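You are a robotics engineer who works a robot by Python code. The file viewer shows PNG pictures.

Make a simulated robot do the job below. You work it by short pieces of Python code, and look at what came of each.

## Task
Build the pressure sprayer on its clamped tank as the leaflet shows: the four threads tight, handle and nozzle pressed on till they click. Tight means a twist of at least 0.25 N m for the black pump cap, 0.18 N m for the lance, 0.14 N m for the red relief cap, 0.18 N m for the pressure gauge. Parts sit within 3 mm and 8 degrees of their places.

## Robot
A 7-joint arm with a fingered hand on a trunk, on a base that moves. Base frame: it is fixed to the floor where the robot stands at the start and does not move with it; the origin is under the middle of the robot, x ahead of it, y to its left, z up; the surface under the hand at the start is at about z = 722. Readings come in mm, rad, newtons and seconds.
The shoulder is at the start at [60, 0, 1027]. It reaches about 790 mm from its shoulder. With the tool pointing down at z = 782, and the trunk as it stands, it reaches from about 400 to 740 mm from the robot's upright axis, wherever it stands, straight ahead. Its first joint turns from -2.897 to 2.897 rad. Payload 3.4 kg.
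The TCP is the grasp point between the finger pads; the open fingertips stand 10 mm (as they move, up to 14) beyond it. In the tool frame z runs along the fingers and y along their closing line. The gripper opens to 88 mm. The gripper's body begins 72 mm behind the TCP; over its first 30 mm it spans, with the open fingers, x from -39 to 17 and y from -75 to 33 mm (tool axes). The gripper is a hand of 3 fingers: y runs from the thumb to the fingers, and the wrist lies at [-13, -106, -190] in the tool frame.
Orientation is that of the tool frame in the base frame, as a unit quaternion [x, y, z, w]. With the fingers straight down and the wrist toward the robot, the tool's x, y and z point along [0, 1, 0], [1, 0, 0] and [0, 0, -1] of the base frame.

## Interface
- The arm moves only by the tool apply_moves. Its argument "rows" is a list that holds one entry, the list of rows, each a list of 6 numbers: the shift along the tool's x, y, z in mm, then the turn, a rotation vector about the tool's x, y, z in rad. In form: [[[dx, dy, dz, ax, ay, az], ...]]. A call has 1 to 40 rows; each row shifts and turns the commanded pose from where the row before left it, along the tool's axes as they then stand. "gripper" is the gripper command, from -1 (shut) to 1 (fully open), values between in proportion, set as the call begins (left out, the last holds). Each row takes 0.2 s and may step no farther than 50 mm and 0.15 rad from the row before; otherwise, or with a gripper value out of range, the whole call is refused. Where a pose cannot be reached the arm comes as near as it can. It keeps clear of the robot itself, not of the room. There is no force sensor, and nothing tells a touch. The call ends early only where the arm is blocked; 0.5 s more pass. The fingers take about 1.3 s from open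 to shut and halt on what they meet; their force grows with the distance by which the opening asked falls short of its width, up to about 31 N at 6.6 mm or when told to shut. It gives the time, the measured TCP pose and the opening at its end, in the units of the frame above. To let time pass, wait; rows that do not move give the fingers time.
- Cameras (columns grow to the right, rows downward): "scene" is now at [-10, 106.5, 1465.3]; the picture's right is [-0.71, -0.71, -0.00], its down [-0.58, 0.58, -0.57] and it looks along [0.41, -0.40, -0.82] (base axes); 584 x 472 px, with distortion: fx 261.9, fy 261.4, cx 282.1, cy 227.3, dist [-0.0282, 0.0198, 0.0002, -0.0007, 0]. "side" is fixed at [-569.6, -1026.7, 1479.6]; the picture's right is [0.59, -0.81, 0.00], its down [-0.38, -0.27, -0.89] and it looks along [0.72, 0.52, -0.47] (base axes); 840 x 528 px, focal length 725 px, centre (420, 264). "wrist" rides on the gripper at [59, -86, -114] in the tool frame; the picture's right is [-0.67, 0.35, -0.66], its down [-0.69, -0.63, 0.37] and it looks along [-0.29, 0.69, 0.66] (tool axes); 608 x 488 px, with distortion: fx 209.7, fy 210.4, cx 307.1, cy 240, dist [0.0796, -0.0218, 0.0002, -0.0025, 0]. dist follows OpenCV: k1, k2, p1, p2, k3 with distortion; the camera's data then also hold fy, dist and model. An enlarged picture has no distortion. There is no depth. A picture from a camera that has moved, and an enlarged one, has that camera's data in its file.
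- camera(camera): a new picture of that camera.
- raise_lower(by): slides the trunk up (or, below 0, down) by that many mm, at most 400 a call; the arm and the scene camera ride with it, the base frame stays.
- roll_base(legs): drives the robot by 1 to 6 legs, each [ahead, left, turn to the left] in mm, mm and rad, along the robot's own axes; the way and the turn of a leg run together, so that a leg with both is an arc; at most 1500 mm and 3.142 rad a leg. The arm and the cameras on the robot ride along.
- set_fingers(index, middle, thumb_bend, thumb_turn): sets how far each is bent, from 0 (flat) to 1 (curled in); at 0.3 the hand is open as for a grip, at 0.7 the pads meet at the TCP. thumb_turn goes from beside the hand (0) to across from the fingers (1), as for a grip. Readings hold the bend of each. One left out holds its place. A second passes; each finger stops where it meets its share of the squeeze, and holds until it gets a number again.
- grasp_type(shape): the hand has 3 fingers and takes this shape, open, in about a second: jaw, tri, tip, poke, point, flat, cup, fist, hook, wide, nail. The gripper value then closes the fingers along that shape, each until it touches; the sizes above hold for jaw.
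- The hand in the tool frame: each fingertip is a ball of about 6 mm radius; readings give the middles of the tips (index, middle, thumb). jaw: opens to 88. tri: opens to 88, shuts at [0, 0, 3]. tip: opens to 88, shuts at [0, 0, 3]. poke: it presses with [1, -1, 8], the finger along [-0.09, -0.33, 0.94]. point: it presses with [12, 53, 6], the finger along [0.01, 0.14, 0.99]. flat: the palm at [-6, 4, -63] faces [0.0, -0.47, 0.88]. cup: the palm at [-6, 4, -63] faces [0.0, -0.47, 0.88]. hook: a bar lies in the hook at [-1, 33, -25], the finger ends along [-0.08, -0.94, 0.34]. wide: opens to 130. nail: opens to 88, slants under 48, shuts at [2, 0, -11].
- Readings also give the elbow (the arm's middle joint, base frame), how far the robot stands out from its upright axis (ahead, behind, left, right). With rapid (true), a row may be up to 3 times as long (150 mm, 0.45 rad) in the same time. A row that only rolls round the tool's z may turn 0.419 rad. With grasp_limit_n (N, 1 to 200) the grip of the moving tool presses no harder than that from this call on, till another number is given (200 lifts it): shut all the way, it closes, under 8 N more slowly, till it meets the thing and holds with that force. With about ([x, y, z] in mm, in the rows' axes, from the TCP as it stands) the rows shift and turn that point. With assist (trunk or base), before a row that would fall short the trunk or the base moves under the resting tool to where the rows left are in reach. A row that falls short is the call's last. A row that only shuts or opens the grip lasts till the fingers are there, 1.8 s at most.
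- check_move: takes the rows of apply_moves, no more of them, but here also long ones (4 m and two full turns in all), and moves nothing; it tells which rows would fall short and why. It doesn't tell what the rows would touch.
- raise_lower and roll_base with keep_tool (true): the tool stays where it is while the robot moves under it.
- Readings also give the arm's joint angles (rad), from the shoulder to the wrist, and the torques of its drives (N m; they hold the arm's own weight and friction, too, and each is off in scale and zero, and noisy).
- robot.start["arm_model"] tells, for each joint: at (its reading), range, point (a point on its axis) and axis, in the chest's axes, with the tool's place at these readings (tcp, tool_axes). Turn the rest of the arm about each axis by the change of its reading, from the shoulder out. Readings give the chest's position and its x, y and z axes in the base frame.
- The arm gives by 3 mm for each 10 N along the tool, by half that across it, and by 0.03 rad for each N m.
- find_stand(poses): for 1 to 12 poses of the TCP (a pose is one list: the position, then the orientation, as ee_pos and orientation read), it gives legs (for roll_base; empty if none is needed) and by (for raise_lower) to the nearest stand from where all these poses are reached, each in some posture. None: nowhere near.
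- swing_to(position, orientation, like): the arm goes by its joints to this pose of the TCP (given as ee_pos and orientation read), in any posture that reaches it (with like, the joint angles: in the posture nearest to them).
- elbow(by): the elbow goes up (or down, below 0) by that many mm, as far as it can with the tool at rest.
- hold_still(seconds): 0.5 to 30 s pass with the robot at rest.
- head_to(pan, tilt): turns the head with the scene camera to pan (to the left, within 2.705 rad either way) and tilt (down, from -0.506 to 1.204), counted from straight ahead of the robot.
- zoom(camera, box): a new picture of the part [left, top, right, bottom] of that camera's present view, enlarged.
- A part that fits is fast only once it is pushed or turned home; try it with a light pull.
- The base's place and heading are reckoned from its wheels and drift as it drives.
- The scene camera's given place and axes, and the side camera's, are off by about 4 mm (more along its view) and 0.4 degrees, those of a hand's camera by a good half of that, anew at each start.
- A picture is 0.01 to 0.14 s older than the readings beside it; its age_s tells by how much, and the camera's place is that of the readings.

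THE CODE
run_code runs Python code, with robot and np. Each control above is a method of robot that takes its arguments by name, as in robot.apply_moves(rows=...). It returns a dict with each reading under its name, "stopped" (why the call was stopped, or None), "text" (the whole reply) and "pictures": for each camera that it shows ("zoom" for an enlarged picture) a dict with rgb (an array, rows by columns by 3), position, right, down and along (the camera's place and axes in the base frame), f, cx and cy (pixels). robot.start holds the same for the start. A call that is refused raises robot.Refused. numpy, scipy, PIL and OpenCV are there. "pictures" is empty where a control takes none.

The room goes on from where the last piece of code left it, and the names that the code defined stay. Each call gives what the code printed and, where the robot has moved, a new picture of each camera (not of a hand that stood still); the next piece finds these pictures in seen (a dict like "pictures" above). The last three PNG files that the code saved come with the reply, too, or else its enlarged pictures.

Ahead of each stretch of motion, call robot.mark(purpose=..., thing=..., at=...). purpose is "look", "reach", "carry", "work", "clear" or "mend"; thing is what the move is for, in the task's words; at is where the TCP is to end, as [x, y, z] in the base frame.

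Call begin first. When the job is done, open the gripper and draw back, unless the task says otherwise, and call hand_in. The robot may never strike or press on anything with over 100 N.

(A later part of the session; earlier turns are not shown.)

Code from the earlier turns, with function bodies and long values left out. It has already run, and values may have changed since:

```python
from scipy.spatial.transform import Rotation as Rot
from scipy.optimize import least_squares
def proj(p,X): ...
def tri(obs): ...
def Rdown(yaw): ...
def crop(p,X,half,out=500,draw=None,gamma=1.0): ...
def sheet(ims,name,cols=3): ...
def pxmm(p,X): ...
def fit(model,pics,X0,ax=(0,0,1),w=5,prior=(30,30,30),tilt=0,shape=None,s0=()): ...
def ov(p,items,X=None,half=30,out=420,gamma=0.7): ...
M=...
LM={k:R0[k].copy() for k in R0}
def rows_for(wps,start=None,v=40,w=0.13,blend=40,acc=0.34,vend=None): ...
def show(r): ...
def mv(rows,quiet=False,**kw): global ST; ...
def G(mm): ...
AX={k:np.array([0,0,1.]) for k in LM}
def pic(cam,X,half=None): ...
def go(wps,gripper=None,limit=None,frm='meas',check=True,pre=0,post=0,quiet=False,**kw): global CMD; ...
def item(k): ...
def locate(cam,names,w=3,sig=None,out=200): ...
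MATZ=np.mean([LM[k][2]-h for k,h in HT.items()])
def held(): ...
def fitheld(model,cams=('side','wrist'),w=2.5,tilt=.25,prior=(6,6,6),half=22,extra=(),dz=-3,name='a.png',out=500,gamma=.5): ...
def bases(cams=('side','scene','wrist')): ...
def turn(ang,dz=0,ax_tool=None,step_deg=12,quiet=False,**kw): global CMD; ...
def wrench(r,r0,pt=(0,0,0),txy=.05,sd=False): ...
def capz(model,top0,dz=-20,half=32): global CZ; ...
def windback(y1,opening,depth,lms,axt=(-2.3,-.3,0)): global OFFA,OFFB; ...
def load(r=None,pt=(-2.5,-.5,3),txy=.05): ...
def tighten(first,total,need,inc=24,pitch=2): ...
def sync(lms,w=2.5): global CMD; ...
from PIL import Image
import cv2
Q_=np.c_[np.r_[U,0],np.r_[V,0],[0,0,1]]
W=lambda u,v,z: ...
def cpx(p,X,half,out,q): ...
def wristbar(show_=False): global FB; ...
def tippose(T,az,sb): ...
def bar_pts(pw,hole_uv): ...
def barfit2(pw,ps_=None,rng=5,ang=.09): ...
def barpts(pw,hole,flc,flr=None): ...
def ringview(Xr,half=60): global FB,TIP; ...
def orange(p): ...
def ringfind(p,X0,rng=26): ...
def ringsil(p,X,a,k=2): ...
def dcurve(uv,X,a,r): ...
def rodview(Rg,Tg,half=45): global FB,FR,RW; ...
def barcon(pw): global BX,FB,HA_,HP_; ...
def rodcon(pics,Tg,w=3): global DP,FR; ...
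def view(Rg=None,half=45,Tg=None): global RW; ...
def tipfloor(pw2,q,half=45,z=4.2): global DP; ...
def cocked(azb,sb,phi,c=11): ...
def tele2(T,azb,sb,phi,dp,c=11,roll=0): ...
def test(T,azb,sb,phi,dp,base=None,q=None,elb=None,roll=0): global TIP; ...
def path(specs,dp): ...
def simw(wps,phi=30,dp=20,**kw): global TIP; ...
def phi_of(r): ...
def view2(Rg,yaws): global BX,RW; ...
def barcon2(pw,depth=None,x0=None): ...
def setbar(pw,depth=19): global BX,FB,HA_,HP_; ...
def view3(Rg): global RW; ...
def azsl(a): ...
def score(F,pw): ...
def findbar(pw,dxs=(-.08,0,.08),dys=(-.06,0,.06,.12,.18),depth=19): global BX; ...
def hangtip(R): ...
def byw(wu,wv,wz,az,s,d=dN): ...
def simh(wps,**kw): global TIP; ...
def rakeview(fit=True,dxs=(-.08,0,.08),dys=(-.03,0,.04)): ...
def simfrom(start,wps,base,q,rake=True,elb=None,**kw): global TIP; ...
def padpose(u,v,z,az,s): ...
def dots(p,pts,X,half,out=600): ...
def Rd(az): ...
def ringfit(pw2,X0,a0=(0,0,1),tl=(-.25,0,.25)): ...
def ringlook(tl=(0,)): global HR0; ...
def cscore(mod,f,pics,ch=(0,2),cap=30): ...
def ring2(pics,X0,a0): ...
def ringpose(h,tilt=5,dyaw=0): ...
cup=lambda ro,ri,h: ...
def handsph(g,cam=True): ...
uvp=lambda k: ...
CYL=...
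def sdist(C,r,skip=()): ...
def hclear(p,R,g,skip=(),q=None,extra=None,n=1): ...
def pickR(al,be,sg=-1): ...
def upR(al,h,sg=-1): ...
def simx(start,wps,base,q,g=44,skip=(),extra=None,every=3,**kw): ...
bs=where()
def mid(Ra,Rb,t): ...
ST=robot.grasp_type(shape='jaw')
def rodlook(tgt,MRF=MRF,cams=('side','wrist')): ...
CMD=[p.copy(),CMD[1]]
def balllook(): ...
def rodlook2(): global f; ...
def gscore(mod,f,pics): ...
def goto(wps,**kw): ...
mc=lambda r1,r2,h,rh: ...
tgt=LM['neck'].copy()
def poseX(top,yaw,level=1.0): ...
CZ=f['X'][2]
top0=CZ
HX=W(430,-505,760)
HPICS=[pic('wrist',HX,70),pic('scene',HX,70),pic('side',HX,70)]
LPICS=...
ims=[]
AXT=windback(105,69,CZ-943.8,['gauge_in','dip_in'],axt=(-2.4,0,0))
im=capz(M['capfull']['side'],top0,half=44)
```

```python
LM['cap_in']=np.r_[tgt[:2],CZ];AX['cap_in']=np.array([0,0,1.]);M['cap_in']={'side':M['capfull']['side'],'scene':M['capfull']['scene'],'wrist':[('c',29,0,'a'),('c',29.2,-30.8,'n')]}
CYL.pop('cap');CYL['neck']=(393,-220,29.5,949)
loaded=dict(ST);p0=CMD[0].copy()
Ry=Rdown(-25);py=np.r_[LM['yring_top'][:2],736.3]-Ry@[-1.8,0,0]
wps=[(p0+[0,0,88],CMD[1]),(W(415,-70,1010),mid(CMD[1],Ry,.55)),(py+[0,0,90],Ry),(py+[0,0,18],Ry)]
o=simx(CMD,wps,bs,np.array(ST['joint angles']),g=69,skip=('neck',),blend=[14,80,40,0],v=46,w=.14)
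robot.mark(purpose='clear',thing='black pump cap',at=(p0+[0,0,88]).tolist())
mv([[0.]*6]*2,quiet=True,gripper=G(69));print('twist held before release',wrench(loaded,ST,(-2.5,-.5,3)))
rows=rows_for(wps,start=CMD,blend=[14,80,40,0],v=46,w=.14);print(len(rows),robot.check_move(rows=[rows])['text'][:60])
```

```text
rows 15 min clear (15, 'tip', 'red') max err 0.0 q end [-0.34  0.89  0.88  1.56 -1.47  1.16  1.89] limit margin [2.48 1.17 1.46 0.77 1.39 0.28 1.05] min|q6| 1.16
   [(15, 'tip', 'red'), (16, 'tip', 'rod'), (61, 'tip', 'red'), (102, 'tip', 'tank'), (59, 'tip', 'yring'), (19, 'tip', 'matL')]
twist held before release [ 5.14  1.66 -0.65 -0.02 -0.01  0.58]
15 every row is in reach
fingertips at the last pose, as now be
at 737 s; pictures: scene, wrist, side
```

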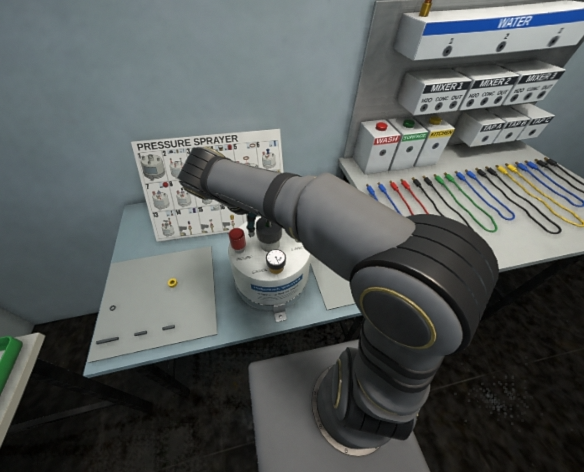

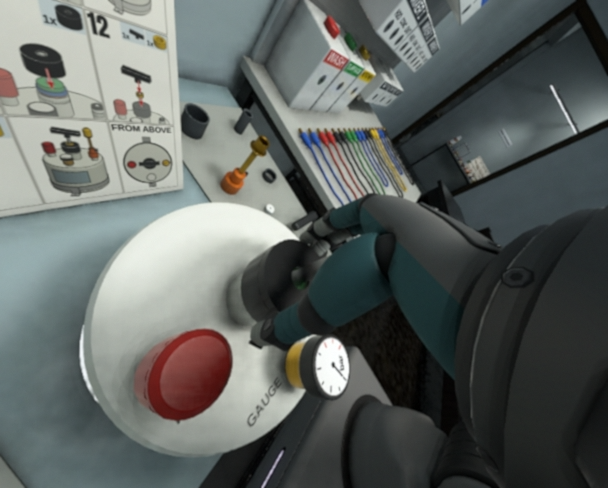

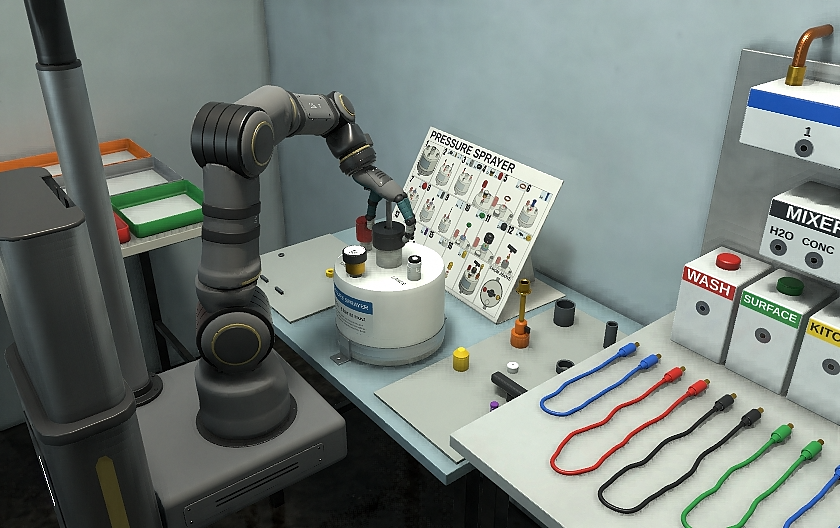

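```python
robot.mark(purpose='reach',thing='yellow ring',at=(py+[0,0,18]).tolist())
go(wps,frm='cmd',blend=[14,80,40,0],v=46,w=.14)
L=sync(['yring_top'])
f=fit(M['rod'],[pic('side',LM['rod_in']-[0,0,20],30)],LM['rod_in'],w=2,prior=(2,2,4));print('rod',f['X']-LM['rod_in'],f['inl'])
sheet(L+[ov(pic('side',LM['cap_in'],45),[item('cap_in')],LM['cap_in']+[0,0,5],58,500,.6),ov(pic('wrist',LM['yring_top'],45),[item('yring_top')],LM['yring_top'],45,500,.6)],'a.png')
```

```text
t 740.8 pos [434.37 -62.76 755.8 ] yaw -25.4 z-axis [0.003, 0.002, -1.0] gap 69.9 stopped None 
  tips [[5.4, 40.0, 4.3], [-9.1, 40.1, 2.9], [-0.5, -41.2, 2.9]] q [-0.318, 0.899, 0.913, 1.571, -1.489, 1.183, 1.897] 
  tq [0.24, -11.24, 3.63, -3.17, -0.47, 0.03, 0.11] chest z 929.1
  rows 15 meas-goal [-0.16 -0.45  1.5 ] [ 0.12 -0.19 -0.38] meas-cmd [-0.16 -0.44  1.5 ] [ 0.12 -0.19 -0.38]
locate wrist [1.   0.03 0.04] [ 0.   -0.06  0.01] {'yring_top': 0.06}
sync [-0.13 -1.36  2.21] [ 0.07 -0.21 -0.4 ] vs reading [ 0.03 -0.92  0.71]
rod [-0.05 -0.03 -2.5 ] 0.9090909090909091
at 741 s; pictures: scene, wrist, side, a.png
```

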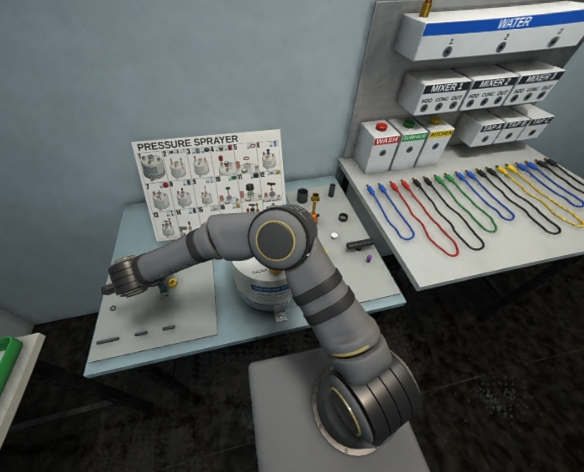

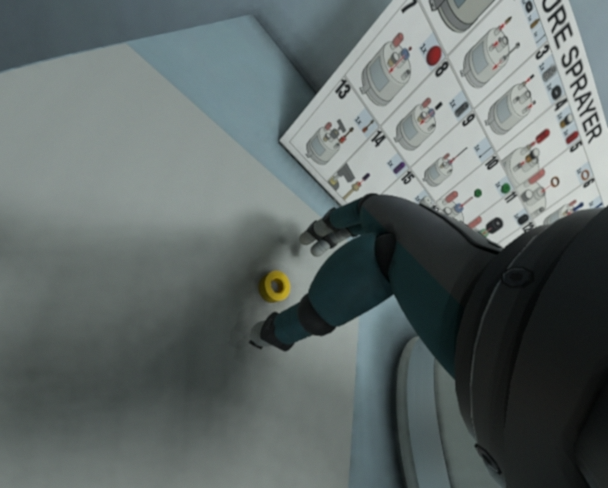

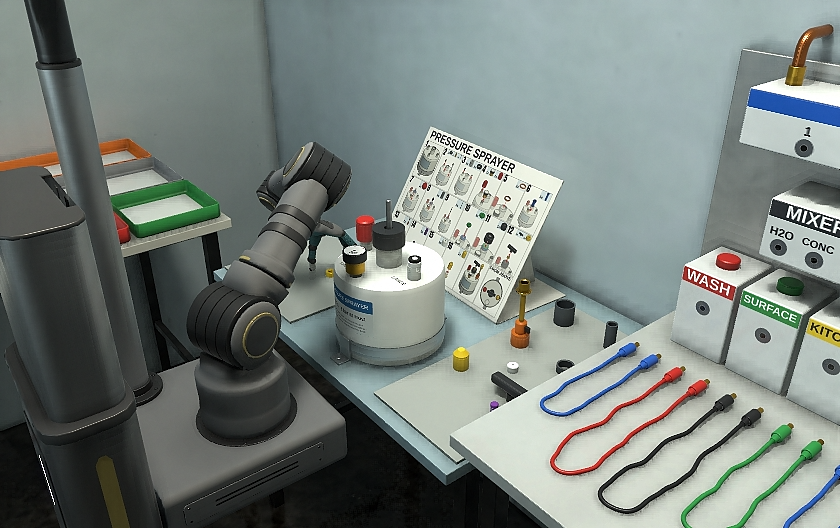

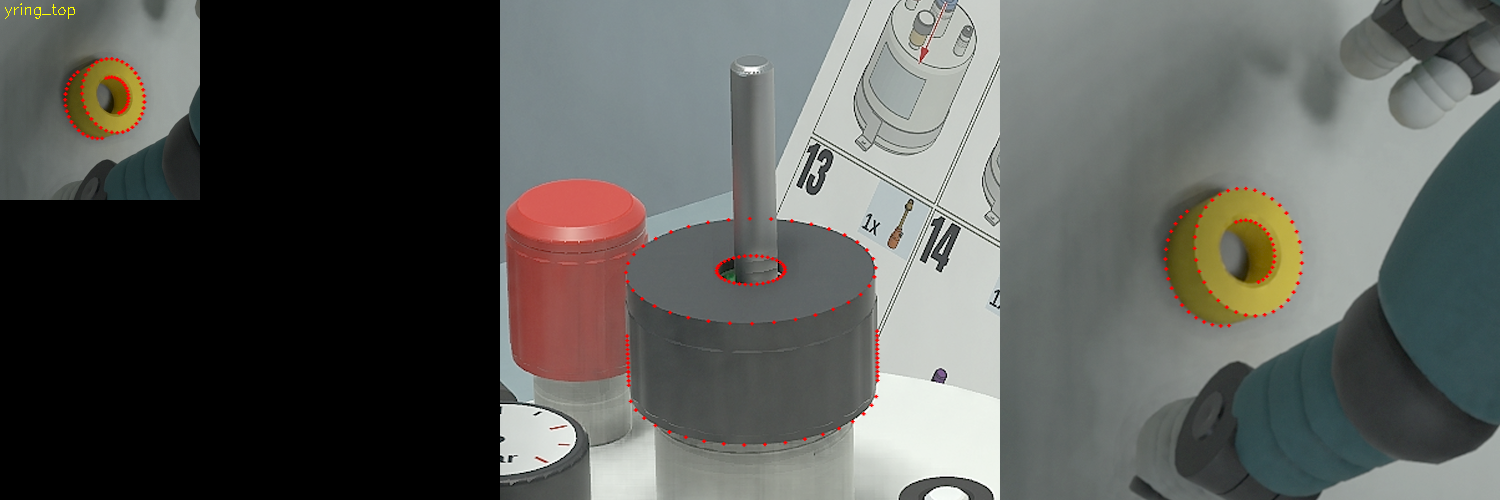

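```python
robot.mark(purpose='reach',thing='yellow ring',at=py.tolist())
goto([(py+[0,0,.3],Ry)],v=9,gripper=G(33))
mv([[0.]*6]*3,gripper=G(14.5))
bases();HP_=np.array([-1.8,0,0.6]);HA_=np.array([0,0,-1.])
X,a=held();PS={c:pic(c,X-[0,0,5],26) for c in('side','wrist','scene')}
f=fitheld(M['yring_top'],half=26,dz=-5,tilt=.05,prior=(3,3,2));print(f['X']-LM['yring_top'])
```

```text
t 742.4 pos [434.46 -63.26 735.2 ] yaw -25.4 z-axis [0.003, 0.002, -1.0] gap 31.2 stopped None 
  tips [[4.7, 22.6, 2.9], [-8.9, 22.4, 2.9], [0.2, -23.7, 2.9]] q [-0.34, 0.935, 0.878, 1.567, -1.52, 1.161, 1.934] 
  tq [0.18, -11.47, 3.68, -3.23, -0.25, 0.11, 0.0] chest z 929.1
  rows 5 meas-goal [-0.06 -0.95 -1.4 ] [ 0.12 -0.19 -0.38] meas-cmd [-0.06 -0.95 -1.4 ] [ 0.12 -0.19 -0.38]
t 743.7 pos [434.46 -63.36 734.9 ] yaw -25.4 z-axis [0.003, 0.002, -1.0] gap 16.3 stopped None 
  tips [[5.3, 12.5, 3.3], [-10.4, 14.6, 2.7], [-0.2, -12.8, 2.1]] q [-0.34, 0.937, 0.878, 1.566, -1.52, 1.161, 1.934] 
  tq [0.08, -12.01, 3.89, -3.3, -0.38, 0.14, 0.06] chest z 929.1
in hand [-1.98  1.01 -1.17] [0.025, 0.074, -0.997] inl 0.70
world [434.52 -65.58 736.07] [0.074, -0.012, 0.997]
[ 0.76 -1.64  0.26]
at 744 s; pictures: scene, wrist, side, a.png
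```

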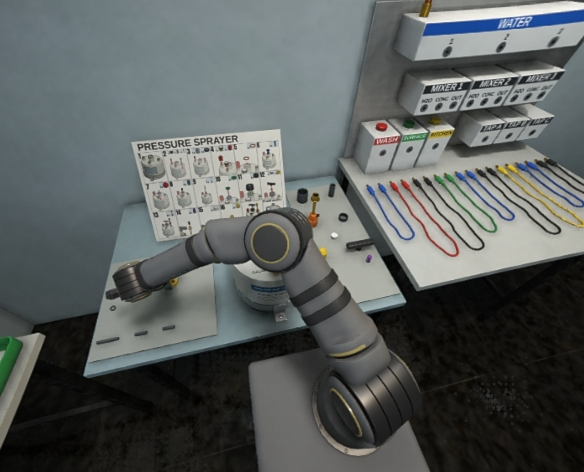

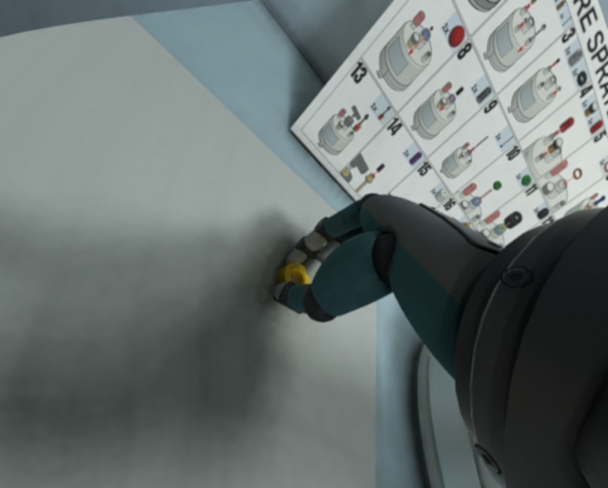

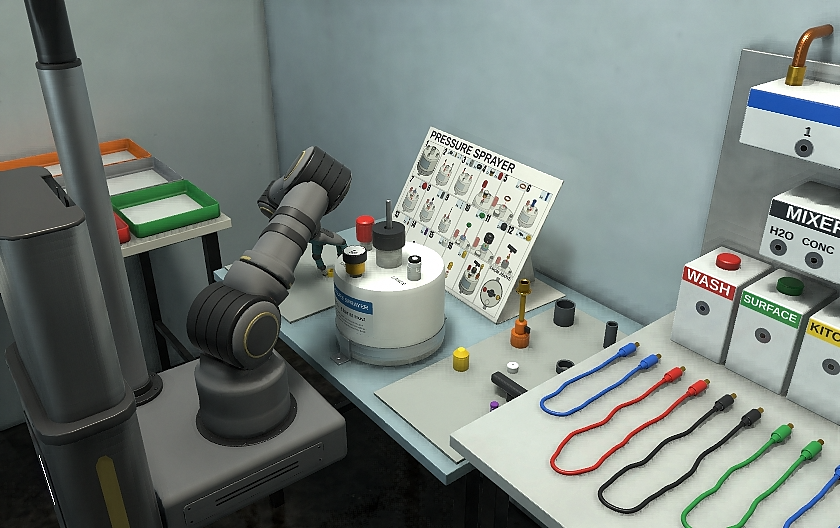

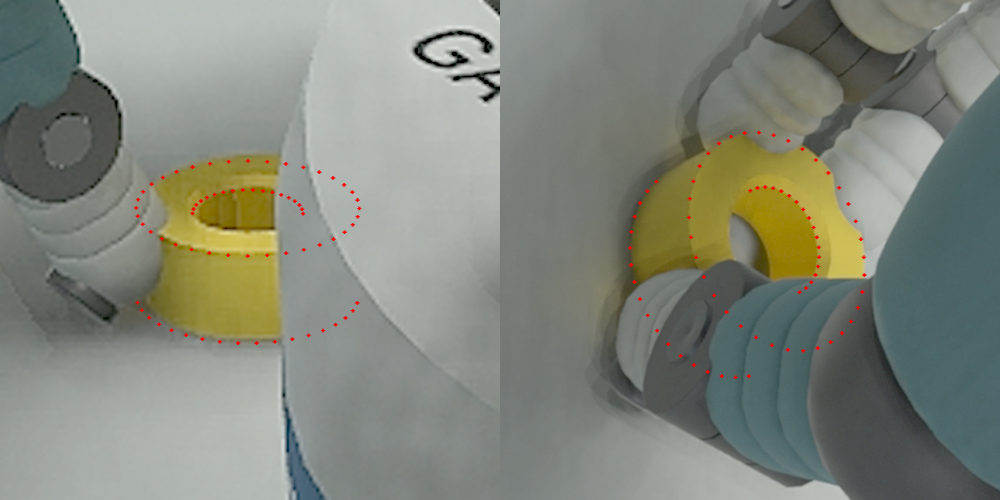

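```python
HP_=np.array([-2,.8,-1.]);HA_=np.array([0,0,-1.]);Rn=Rdown(-55);CYL.pop('yring')
ph=np.r_[LM['rod_in'][:2],1015.5]-Rn@HP_
wps=[(CMD[0]+[0,0,130],Ry),(W(415,-70,1020),mid(Ry,Rn,.55)),(ph+[0,0,12],Rn),(ph,Rn)]
o=simx(CMD,wps,bs,np.array(ST['joint angles']),g=16,skip=('matL','table'),blend=[60,80,12,0],v=44,w=.14)
robot.mark(purpose='carry',thing='yellow ring',at=ph.tolist())
go(wps,frm='cmd',blend=[60,80,12,0],v=44,w=.14)
L=sync(['red_in','gauge_in','lance_top'])
M['rodtop']=[('c',3.7,0,'f'),('s',5,-2.5,-45)]
X,a=held();PS={c:pic(c,X-[0,0,14],28) for c in('side','wrist','scene')}
fr=fit(M['rodtop'],[PS['side']],LM['rod_in']-[0,0,2],w=2,prior=(1,1,4));print('rod',fr['X']-LM['rod_in'],fr['inl'])
f=fitheld(M['yring_top'],cams=('side','wrist'),half=26,dz=-12,tilt=.1,prior=(3,3,2),extra=[fr],out=600);print(f['X']-fr['X'])
sheet(L+[crop(PS['scene'],X-[0,0,12],30,300,gamma=.6)],'b.png',cols=4)
```

```text
rows 13 min clear (7, 'tip', 'rod') max err 0.0 q end [ 0.38 -0.34  0.75  1.86 -0.34  1.21  1.12] limit margin [2.48 1.13 1.3  0.71 1.37 0.54 1.1 ] min|q6| 1.18
   [(80, 'fore', 'red'), (128, 'fore', 'rod'), (92, 'tip', 'red'), (57, 'tip', 'rod'), (7, 'tip', 'rod'), (7, 'tip', 'rod')]
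t 746.9 pos [ 323.58 -314.65 1013.5 ] yaw -55.0 z-axis [0.006, 0.002, -1.0] gap 14.7 stopped None 
  tips [[5.4, 13.5, 3.2], [-8.8, 14.2, 3.4], [0.0, -13.6, 4.2]] q [0.511, -0.386, 0.827, 1.859, -0.265, 1.185, 1.051] 
  tq [0.39, -0.81, -1.52, -4.71, -0.41, -0.2, 0.11] chest z 926.7
  rows 13 meas-goal [-1.48 -2.14 -1.  ] [ 0.1  -0.33 -0.04] meas-cmd [-1.48 -2.15 -1.  ] [ 0.1  -0.33 -0.04]
locate wrist [ 0.3  -0.36  0.3 ] [-0.01  0.02 -0.  ] {'red_in': 0.25, 'gauge_in': 0.12, 'lance_top': 0.06}
sync [-1.17 -2.58 -0.9 ] [ 0.12 -0.34 -0.03] vs reading [ 0.31 -0.43  0.11]
rod [-0.01 -0.03 -4.21] 0.8809523809523809
in hand [-2.04 -0.03 -0.51] [0.019, 0.043, -0.999] inl 0.67
world [ 322.2  -316.23 1014.11] [0.034, -0.026, 0.999]
[-1.67 -1.89 17.16]
at 747 s; pictures: scene, wrist, side, a.png, b.png
```

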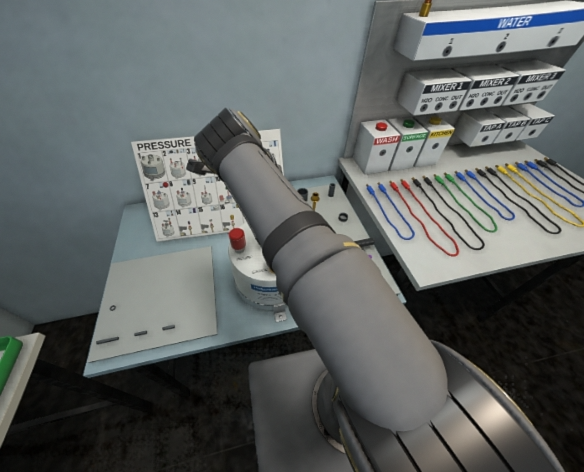

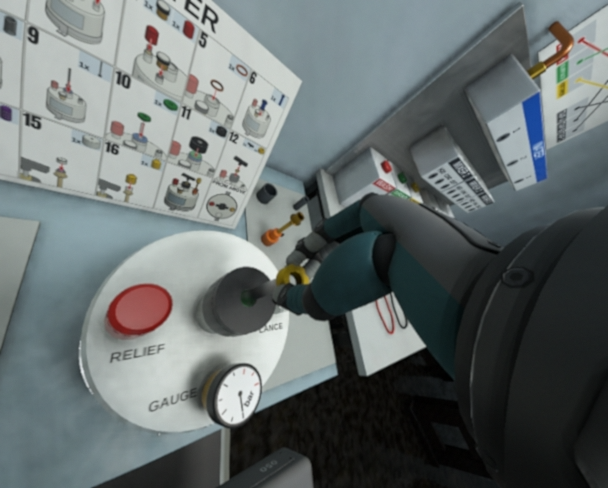

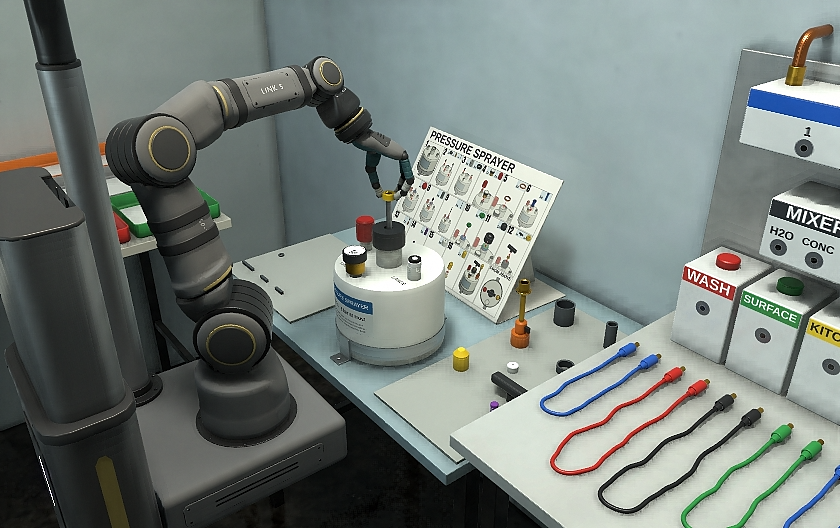

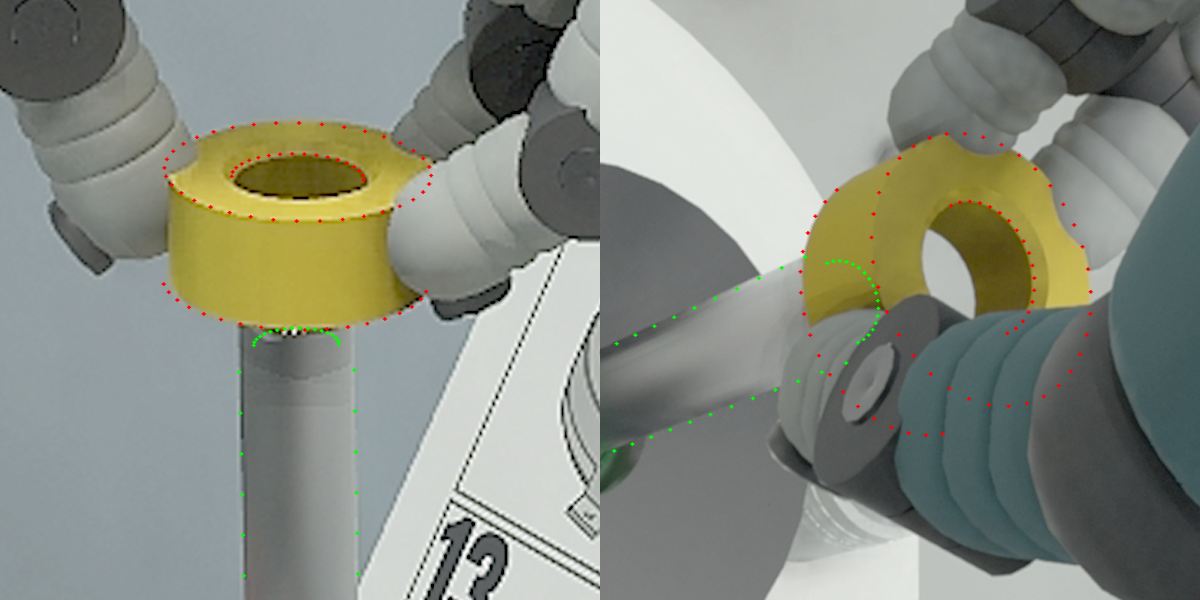

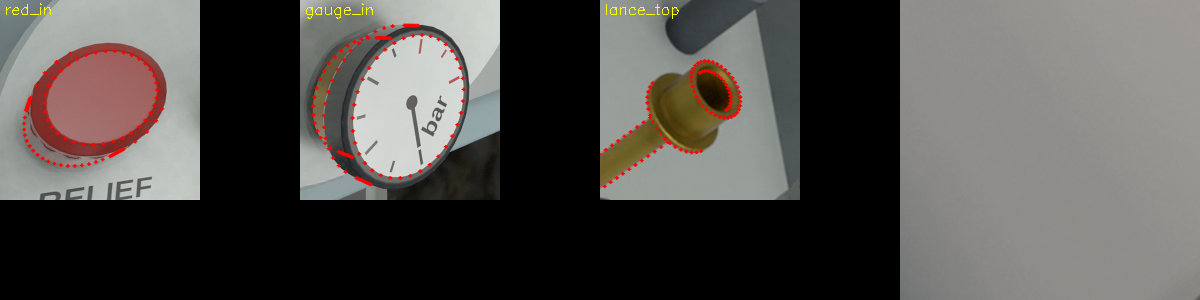

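```python
my=lambda r,h,ri:{'side':[('c',r-.3,0,(130,240)),('c',r,-h+.3,(-80,50)),('s',r,-2,-h+1,-1),('c',ri,-.8,(110,250)),('c',ri+.8,0,(-60,60))],'wrist':[('c',r,-h+.3,(-80,0)),('c',ri,-.8,(170,290)),('c',ri,-h+.8,(150,220)),('c',r-.2,-.2,(170,200))]}
ps=[PS['side'],PS['wrist']]
for tl in(0,.1):
    g_=fit(my,ps,f['X'],w=1.5,tilt=tl,prior=(2,2,2),s0=(11.3,10,5.7));print(g_['X'],g_['ax'],g_['s'],g_['inl'])
mr={'side':[('s',5,-8,-45)],'wrist':[('s',5,-12,-45)]}
fr=fit(mr,[pic('side',LM['rod_in']-[0,0,25],30),pic('wrist',LM['rod_in']-[0,0,25],30)],LM['rod_in']-[0,0,2.5],w=2,prior=(2,2,.01),tilt=.02);print('rod',fr['X']-LM['rod_in'],fr['ax'],fr['inl'])
sheet([ov(p_,[g_,fr],g_['X']-[0,0,12],24,700,.6) for p_ in ps],'a.png')
```

```text
[ 322.3  -316.47 1014.14] [-0.  0.  1.] [11.46 10.06  5.67] 0.7526881720430108
[ 322.38 -316.26 1014.1 ] [ 0.   -0.02  1.  ] [11.19 10.27  5.54] 0.9139784946236559
rod [ 0.12  0.07 -2.5 ] [-0. -0.  1.] 0.9375
at 747 s; pictures: a.png
```

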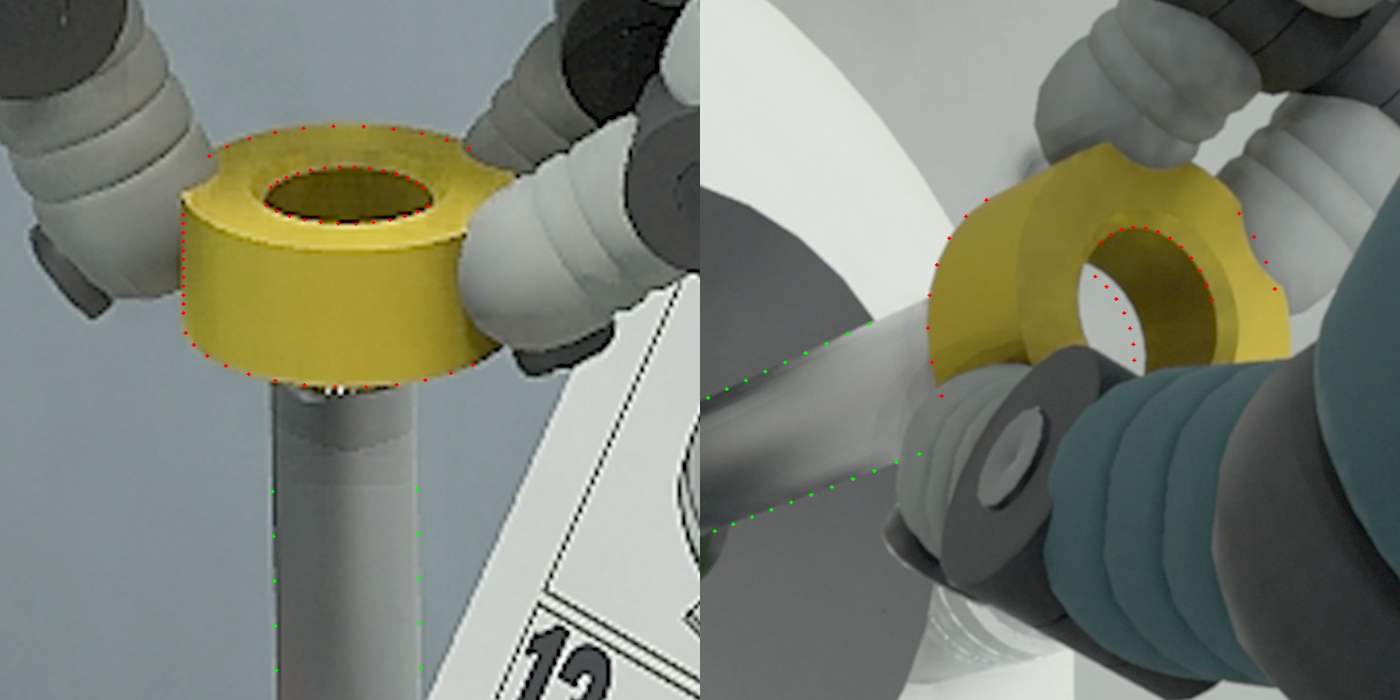

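```python
d=np.r_[fr['X'][:2]-(g_['X'][:2]+[0,.1]),0];dz=g_['X'][2]-(LM['cap_in'][2]+10.2+1.0);p0=CMD[0].copy();r_free=dict(ST)
robot.mark(purpose='carry',thing='yellow ring',at=(p0+d-[0,0,dz]).tolist())
go([(p0+d-[0,0,2],CMD[1]),(p0+d-[0,0,12],CMD[1])],frm='cmd',v=5,blend=[1,0],vend=1);print(wrench(ST,r_free))
if wrench(ST,r_free)[2]<2.5:
    go([(p0+d-[0,0,dz],CMD[1])],frm='cmd',v=16);print(wrench(ST,r_free))
bases();locate('wrist',['red_in','gauge_in','lance_top'],w=2.5)
X=np.r_[fr['X'][:2],g_['X'][2]-dz];ps=[pic('side',X+[0,0,15],40),pic('wrist',X,30)]
M['yring2']=g_['model'];g2=fit(M['yring2'],ps,X,w=2,tilt=.05,prior=(2,2,3));print(g2['X']-LM['cap_in'],g2['inl'])
fr2=fit(M['rodtop'],[ps[0]],LM['rod_in']-[0,0,2],w=2,prior=(.3,.3,4));print('rod',fr2['X']-LM['rod_in'],fr2['inl'])
sheet([ov(p_,[g2,fr2],g2['X']+[0,0,12],38,600,.6) for p_ in ps],'a.png')
```

```text
t 748.4 pos [ 326.   -310.87 1001.6 ] yaw -55.0 z-axis [0.004, 0.001, -1.0] gap 16.8 stopped None 
  tips [[5.4, 13.5, 3.2], [-8.8, 14.2, 3.4], [0.1, -15.2, 1.9]] q [0.513, -0.38, 0.852, 1.89, -0.276, 1.159, 1.082] 
  tq [0.09, -0.93, -1.82, -4.73, -0.3, -0.27, 0.05] chest z 926.7
  rows 4 meas-goal [ 0.49  2.29 -0.01] [ 0.07 -0.22 -0.04] meas-cmd [ 0.49  2.29 -0.01] [ 0.07 -0.22 -0.04]
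[-0.01 -0.28  0.02 -0.02  0.   -0.08]
t 749.9 pos [ 325.51 -310.16  961.4 ] yaw -55.0 z-axis [0.004, 0.001, -1.0] gap 16.9 stopped None 
  tips [[5.4, 13.5, 3.2], [-8.8, 14.2, 3.4], [-0.1, -14.3, 1.8]] q [0.52, -0.379, 0.892, 2.016, -0.295, 1.044, 1.157] 
  tq [0.14, -0.85, -1.69, -4.54, -0.35, -0.32, 0.1] chest z 926.7
  rows 5 meas-goal [-0.01  3.    2.07] [ 0.07 -0.22 -0.04] meas-cmd [-0.01  3.    2.07] [ 0.07 -0.22 -0.04]
[-0.56 -0.05  0.63 -0.    0.   -0.03]
locate wrist [0.2  0.11 1.95] [ 0.01 -0.    0.02] {'red_in': 0.07, 'gauge_in': 0.04, 'lance_top': 0.02}
[ 0.64  0.46 12.2 ] 0.8709677419354839
rod [-0.02  0.35 -0.23] 0.9285714285714286
at 750 s; pictures: scene, wrist, side, a.png
```

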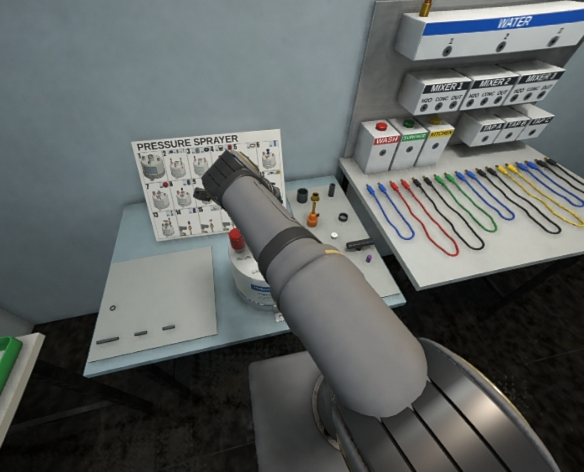

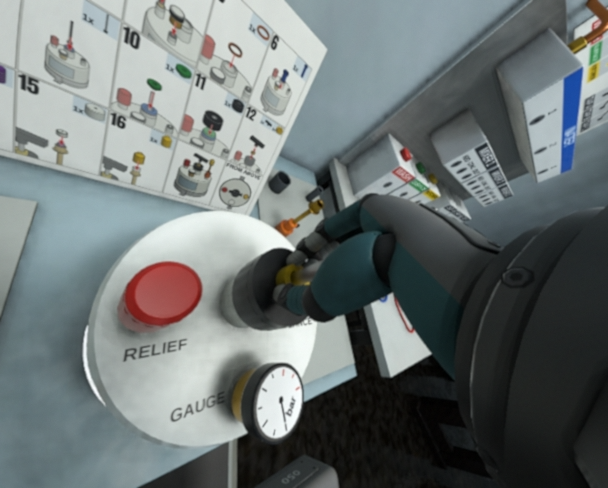

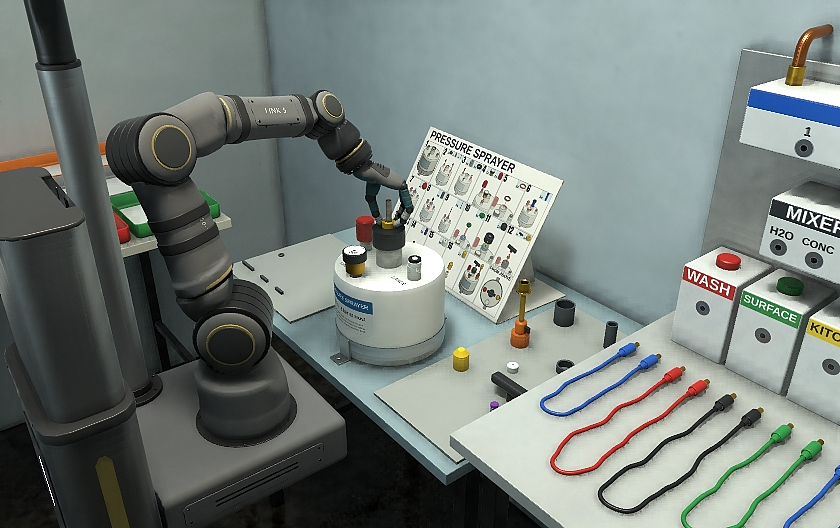

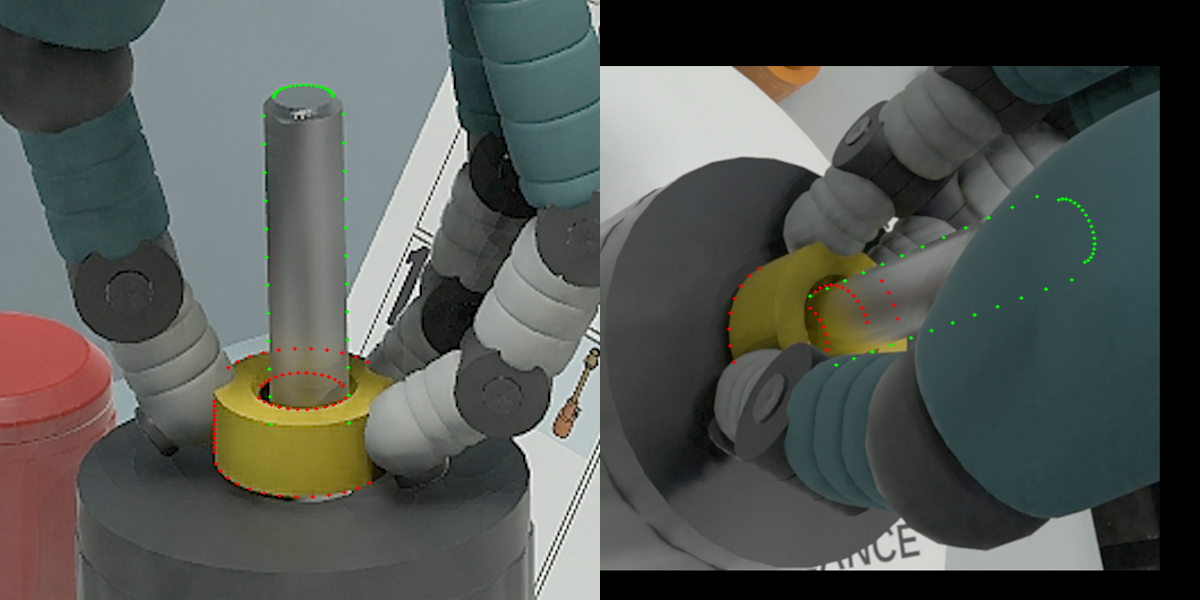

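```python
from scipy.ndimage import map_coordinates,gaussian_filter
def rbox_sil(C,Rb,dims,rr,p,n=72):
    """silhouette points and normals of a rounded box (centre C, axes Rb, full dims, corner radius rr)"""
    hs=np.array(dims)/2-rr;cs=np.array([[a,b,c] for a in(-1,1) for b in(-1,1) for c in(-1,1)])*hs;Pw=C+cs@Rb.T
    uv=proj(p,Pw);rp=rr*p['f']/((Pw-p['position'])@p['along'])
    from scipy.spatial import ConvexHull
    h=ConvexHull(uv).vertices;return uv,rp,h
def sil_pts(C,Rb,dims,rr,p,h=None,ns=None):
    uv,rp,h0=rbox_sil(C,Rb,dims,rr,p);h=h0 if h is None else h;P=[];N=[];ns2=[]
    m=len(h);nr=[]
    for i in range(m):
        a,b=uv[h[i]],uv[h[(i+1)%m]];t=(b-a)/np.linalg.norm(b-a);nr.append(np.array([t[1],-t[0]]))
    for i in range(m):
        a,b=h[i],h[(i+1)%m];k=ns[i] if ns else max(2,int(np.linalg.norm(uv[a]-uv[b])/rp[a]*1.2));ns2.append(k)
        for s in np.linspace(0,1,k):P.append(uv[a]*(1-s)+uv[b]*s+nr[i]*(rp[a]*(1-s)+rp[b]*s));N.append(nr[i])
        n2=nr[i]+nr[(i+1)%m];n2/=np.linalg.norm(n2);P.append(uv[b]+n2*rp[b]);N.append(n2)
    return np.array(P),np.array(N),h,ns2
def edge_along(p,P,N,wpx):
    im=gaussian_filter(p['rgb'].astype(float),(1.2,1.2,0));s=np.arange(-wpx,wpx+.01,.5);Q=P[:,None]+s[None,:,None]*N[:,None]
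    v=np.stack([map_coordinates(im[...,c],[Q[...,1],Q[...,0]],order=1,mode='nearest') for c in range(3)],-1)
    gr=np.linalg.norm(np.gradient(v,axis=1),axis=2)*np.exp(-(s/wpx)**2*.5);k=gr.argmax(1);return P+s[k][:,None]*N,np.minimum(1,gr.max(1)/2.)
def hR(x):return Rot.from_rotvec([x[4],x[5],0]).as_matrix()@Rot.from_euler('z',x[3]).as_matrix()
def hfit(pics,x0,free,ws=(4,2.5,1.5,1,.7),prior=None):
    """x: centre(3), heading, tilt x, tilt y, L, w, h, r"""
    x=np.array(x0,float);sg=np.array(prior if prior is not None else[8,8,8,.2,.1,.1,10,5,5,2]);free=list(free)
    for w in ws:
        E=[]
        for p in pics:
            P,N,h,ns=sil_pts(x[:3],hR(x),x[6:9],x[9],p);e,wt=edge_along(p,P,N,w*pxmm(p,x[:3]));E.append((e,N,wt/pxmm(p,x[:3]),h,ns))
        def res(y):
            z=x.copy();z[free]=y
            return np.concatenate([((sil_pts(z[:3],hR(z),z[6:9],z[9],p,h,ns)[0]-e)*N).sum(1)*wt/.2 for p,(e,N,wt,h,ns) in zip(pics,E)]+[((z-x0)/sg)[free]])
        x[free]=least_squares(res,x[free],loss='cauchy',f_scale=max(1,w),x_scale=sg[free]).x
    return x,float((abs(res(x[free]))<1.3).mean())
def hov(p,x,half=70,out=600,gamma=.6,items=(),X=None):
    X=x[:3] if X is None else X;c=crop(p,X,half,out,gamma=gamma);im=ov(p,list(items),X,half,out,gamma)
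    for u,v in sil_pts(x[:3],hR(x),x[6:9],x[9],c)[0]:cv2.circle(im,(int(u*16),int(v*16)),22,(255,255,0),-1,cv2.LINE_AA,4)
    return im
e1=tri([(HPICS[0],cpx(HPICS[0],HX,75,600,(238,425))),(HPICS[1],cpx(HPICS[1],HX,75,600,(135,352))),(HPICS[2],cpx(HPICS[2],HX,75,600,(185,250)))])
e2=tri([(HPICS[0],cpx(HPICS[0],HX,75,600,(322,245))),(HPICS[1],cpx(HPICS[1],HX,75,600,(415,300)))]);print(e1,e2)
dd=e2[0]-e1[0];x0=np.r_[(e1[0]+e2[0])/2,np.arctan2(dd[1],dd[0]),0,0,np.linalg.norm(dd)+14,20,18,4]
xh,inl=hfit(HPICS,x0,[0,1,2,3,6,7,8,9]);print(xh,np.degrees(xh[3]),inl,Q_.T@xh[:3])
ms=lambda r:{'scene':[('c',r,0,(-70,70)),('s',r,1,7)],'side':[('s',r,2,14,-1)]}
fs=fit(ms,HPICS[1:],np.r_[xh[:2],MATZ],w=3,prior=(2,2,.5),s0=(9,));print(fs['X']-np.r_[xh[:2],MATZ],fs['s'],fs['inl'])
sheet([hov(p_,xh,items=[fs] if p_['cam']!='wrist' else []) for p_ in HPICS],'a.png')
```

```text
(array([ 296.71, -558.72,  751.49]), [np.float64(0.7514602007167245), np.float64(1.0048967654606122), np.float64(0.5830615463996317)]) (array([ 276.32, -630.62,  751.23]), [np.float64(0.025170849873920164), np.float64(0.025170849874142105)])
[ 286.04 -593.75  751.14   -1.85    0.      0.     87.34   19.88   17.58    5.81] -105.78437716837902 0.8951612903225806 [ 429.07 -500.26  751.14]
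[-0.04  0.42 -0.  ] [9.1] 0.8
at 750 s; pictures: a.png
```

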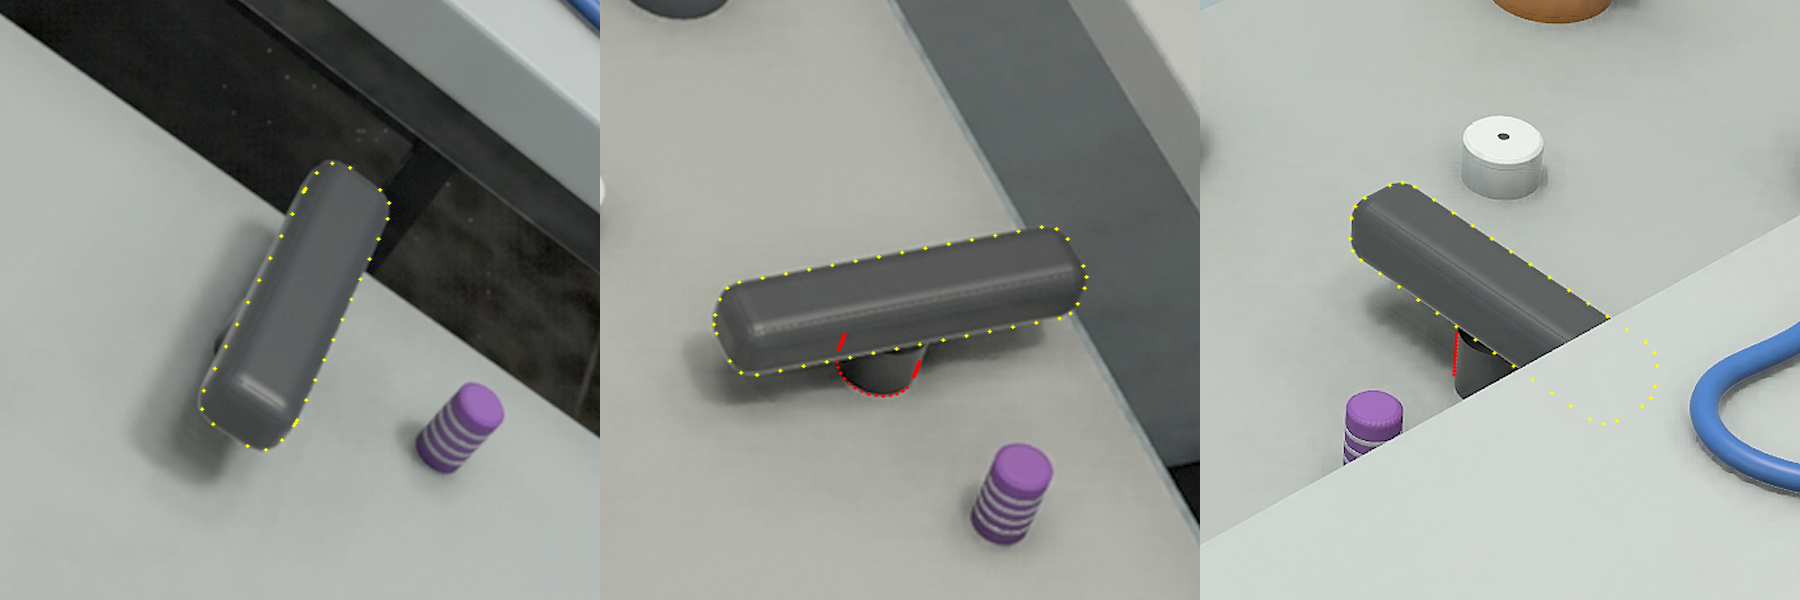

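```python
hd=np.degrees(xh[3])+90;Rh=Rdown(hd);print(hd,np.degrees(np.arctan2(*(LM['lanceport']-LM['reliefport'])[[1,0]])))
for k in('hand1','hand2','hand3'):CYL.pop(k)
for i,s_ in enumerate(np.linspace(-35,35,6)):CYL['hand%d'%i]=(429,-500.3+s_,10,760)
ph_=xh[:3]+[0,0,3+.8]-Rh@[-1.5,0,0];p0=CMD[0].copy();qn=np.array(ST['joint angles']);print(qn)
wps=[(p0+[0,0,72],CMD[1]),(W(420,-420,1010),mid(CMD[1],Rh,.7)),(ph_+[0,0,100],Rh),(ph_+[0,0,24],Rh)]
o=simx(CMD,wps,bs,qn,g=36,skip=('neck',),blend=[14,70,40,0],v=46,w=.14)
print(hclear(ph_,Rh,36,q=(o[-1][2],bs),n=6))
ph=np.r_[LM['rod_in'][:2],1001+5+25+3.8]-Rh@[-1.5,0,0]
o2=simx((ph_,Rh),[(ph_+[0,0,140],Rh),(W(415,-400,1040),Rh),(ph+[0,0,12],Rh),(ph,Rh),(ph-[0,0,40],Rh)],bs,o[-1][2],g=16,skip=('rod',)+tuple('hand%d'%i for i in range(6)),blend=[60,60,12,0,0],v=44,w=.14)
print(np.array([x[2] for x in o+o2])[::2].round(2))
```

```text
-15.784377168379024 -105.59044389823816
[ 0.52 -0.38  0.89  2.02 -0.29  1.04  1.16]
rows 13 min clear (13, 'tip', 'rod') max err 0.0 q end [ 0.52  0.25 -0.1   2.14  1.11  0.44 -1.59] limit margin [2.34 1.05 1.7  0.43 1.75 0.84 1.41] min|q6| 0.44
   [(13, 'tip', 'rod'), (51, 'tip', 'rod'), (123, 'tip', 'lport'), (80, 'tip', 'ntop'), (15, 'tip', 'hand2'), (15, 'tip', 'hand2')]
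[(8, 'tip', 'hand2'), (8, 'tip', 'hand3'), (11, 'tip', 'hand1'), (12, 'tip', 'hand4'), (14, 'tip', 'filter'), (19, 'tip', 'matR')]
rows 15 min clear (27, 'tip', 'filter') max err 0.0 q end [ 0.39 -0.49  0.53  2.07  0.2   0.86  0.07] limit margin [2.33 0.97 2.03 0.42 1.69 1.   1.34] min|q6| 0.42
   [(27, 'tip', 'filter'), (83, 'tip', 'ntop'), (141, 'tip', 'lport'), (117, 'tip', 'neck'), (78, 'tip', 'neck'), (36, 'tip', 'neck')]
[[ 0.51 -0.39  0.87  1.98 -0.29  1.08  1.12]
 [ 0.48 -0.4   0.7   1.86 -0.23  1.15  0.89]
 [ 0.4  -0.39  0.33  1.96 -0.09  0.94  0.36]
 [ 0.36 -0.27  0.01  1.98  0.15  0.8  -0.24]
 [ 0.36 -0.09 -0.17  2.06  0.45  0.63 -0.77]
 [ 0.46  0.14 -0.16  2.1   0.87  0.52 -1.32]
 [ 0.52  0.25 -0.1   2.14  1.11  0.44 -1.59]
 [ 0.5   0.21 -0.13  2.13  1.01  0.47 -1.48]
 [ 0.45  0.03 -0.16  2.04  0.66  0.63 -1.08]
 [ 0.44 -0.13 -0.08  1.97  0.44  0.78 -0.78]
 [ 0.43 -0.26  0.03  1.88  0.32  0.94 -0.53]
 [ 0.41 -0.38  0.21  1.89  0.24  1.   -0.28]
 [ 0.4  -0.45  0.42  1.9   0.2   1.01 -0.03]
 [ 0.39 -0.49  0.53  2.02  0.2   0.91  0.07]]
at 750 s; pictures: none, as the robot has not moved
```

```python
robot.mark(purpose='carry',thing='yellow ring',at=(CMD[0]-[0,0,1.6]).tolist())
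go([(CMD[0]-[0,0,1.6],CMD[1])],frm='cmd',v=3,quiet=True)
robot.mark(purpose='clear',thing='yellow ring',at=(p0+[0,0,72]).tolist())
mv([[0.]*6],gripper=G(37),quiet=True)
robot.mark(purpose='reach',thing='T-handle',at=(ph_+[0,0,24]).tolist())
go(wps,frm='cmd',blend=[14,70,40,0],v=46,w=.14)
L=sync(['filter','disc','lance_top','nozzle','rhold'])
ps=[pic('wrist',xh[:3],70),pic('scene',xh[:3],70),pic('side',xh[:3],70)]
sheet([hov(p_,xh) for p_ in ps],'a.png');sheet(L+[crop(pic('side',LM['cap_in']+[0,0,20],40),LM['cap_in']+[0,0,20],45,400,gamma=.6)],'b.png',cols=6)
```

```text
t 755.4 pos [ 284.27 -590.24  779.  ] yaw -16.0 z-axis [-0.007, 0.002, -1.0] gap 37.6 stopped None 
  tips [[5.2, 23.5, 3.4], [-9.0, 24.1, 3.3], [0.0, -24.7, 2.1]] q [0.367, 0.251, -0.26, 2.142, 1.143, 0.464, -1.6] 
  tq [0.56, -8.65, -0.07, -3.77, 0.3, 0.0, 0.03] chest z 927.0
  rows 14 meas-goal [-2.18  2.06  0.06] [ 0.14  0.39 -0.22] meas-cmd [-2.18  2.06  0.06] [ 0.14  0.39 -0.22]
locate wrist [ 0.01 -0.5   1.34] [-0.23  0.01  0.01] {'filter': 0.02, 'disc': 0.07, 'nozzle': 0.07, 'rhold': 0.14}
sync [-0.46  1.94 -0.52] [ 0.18  0.23 -0.05] vs reading [ 1.72 -0.12 -0.58]
at 755 s; pictures: scene, wrist, side, a.png, b.png
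```

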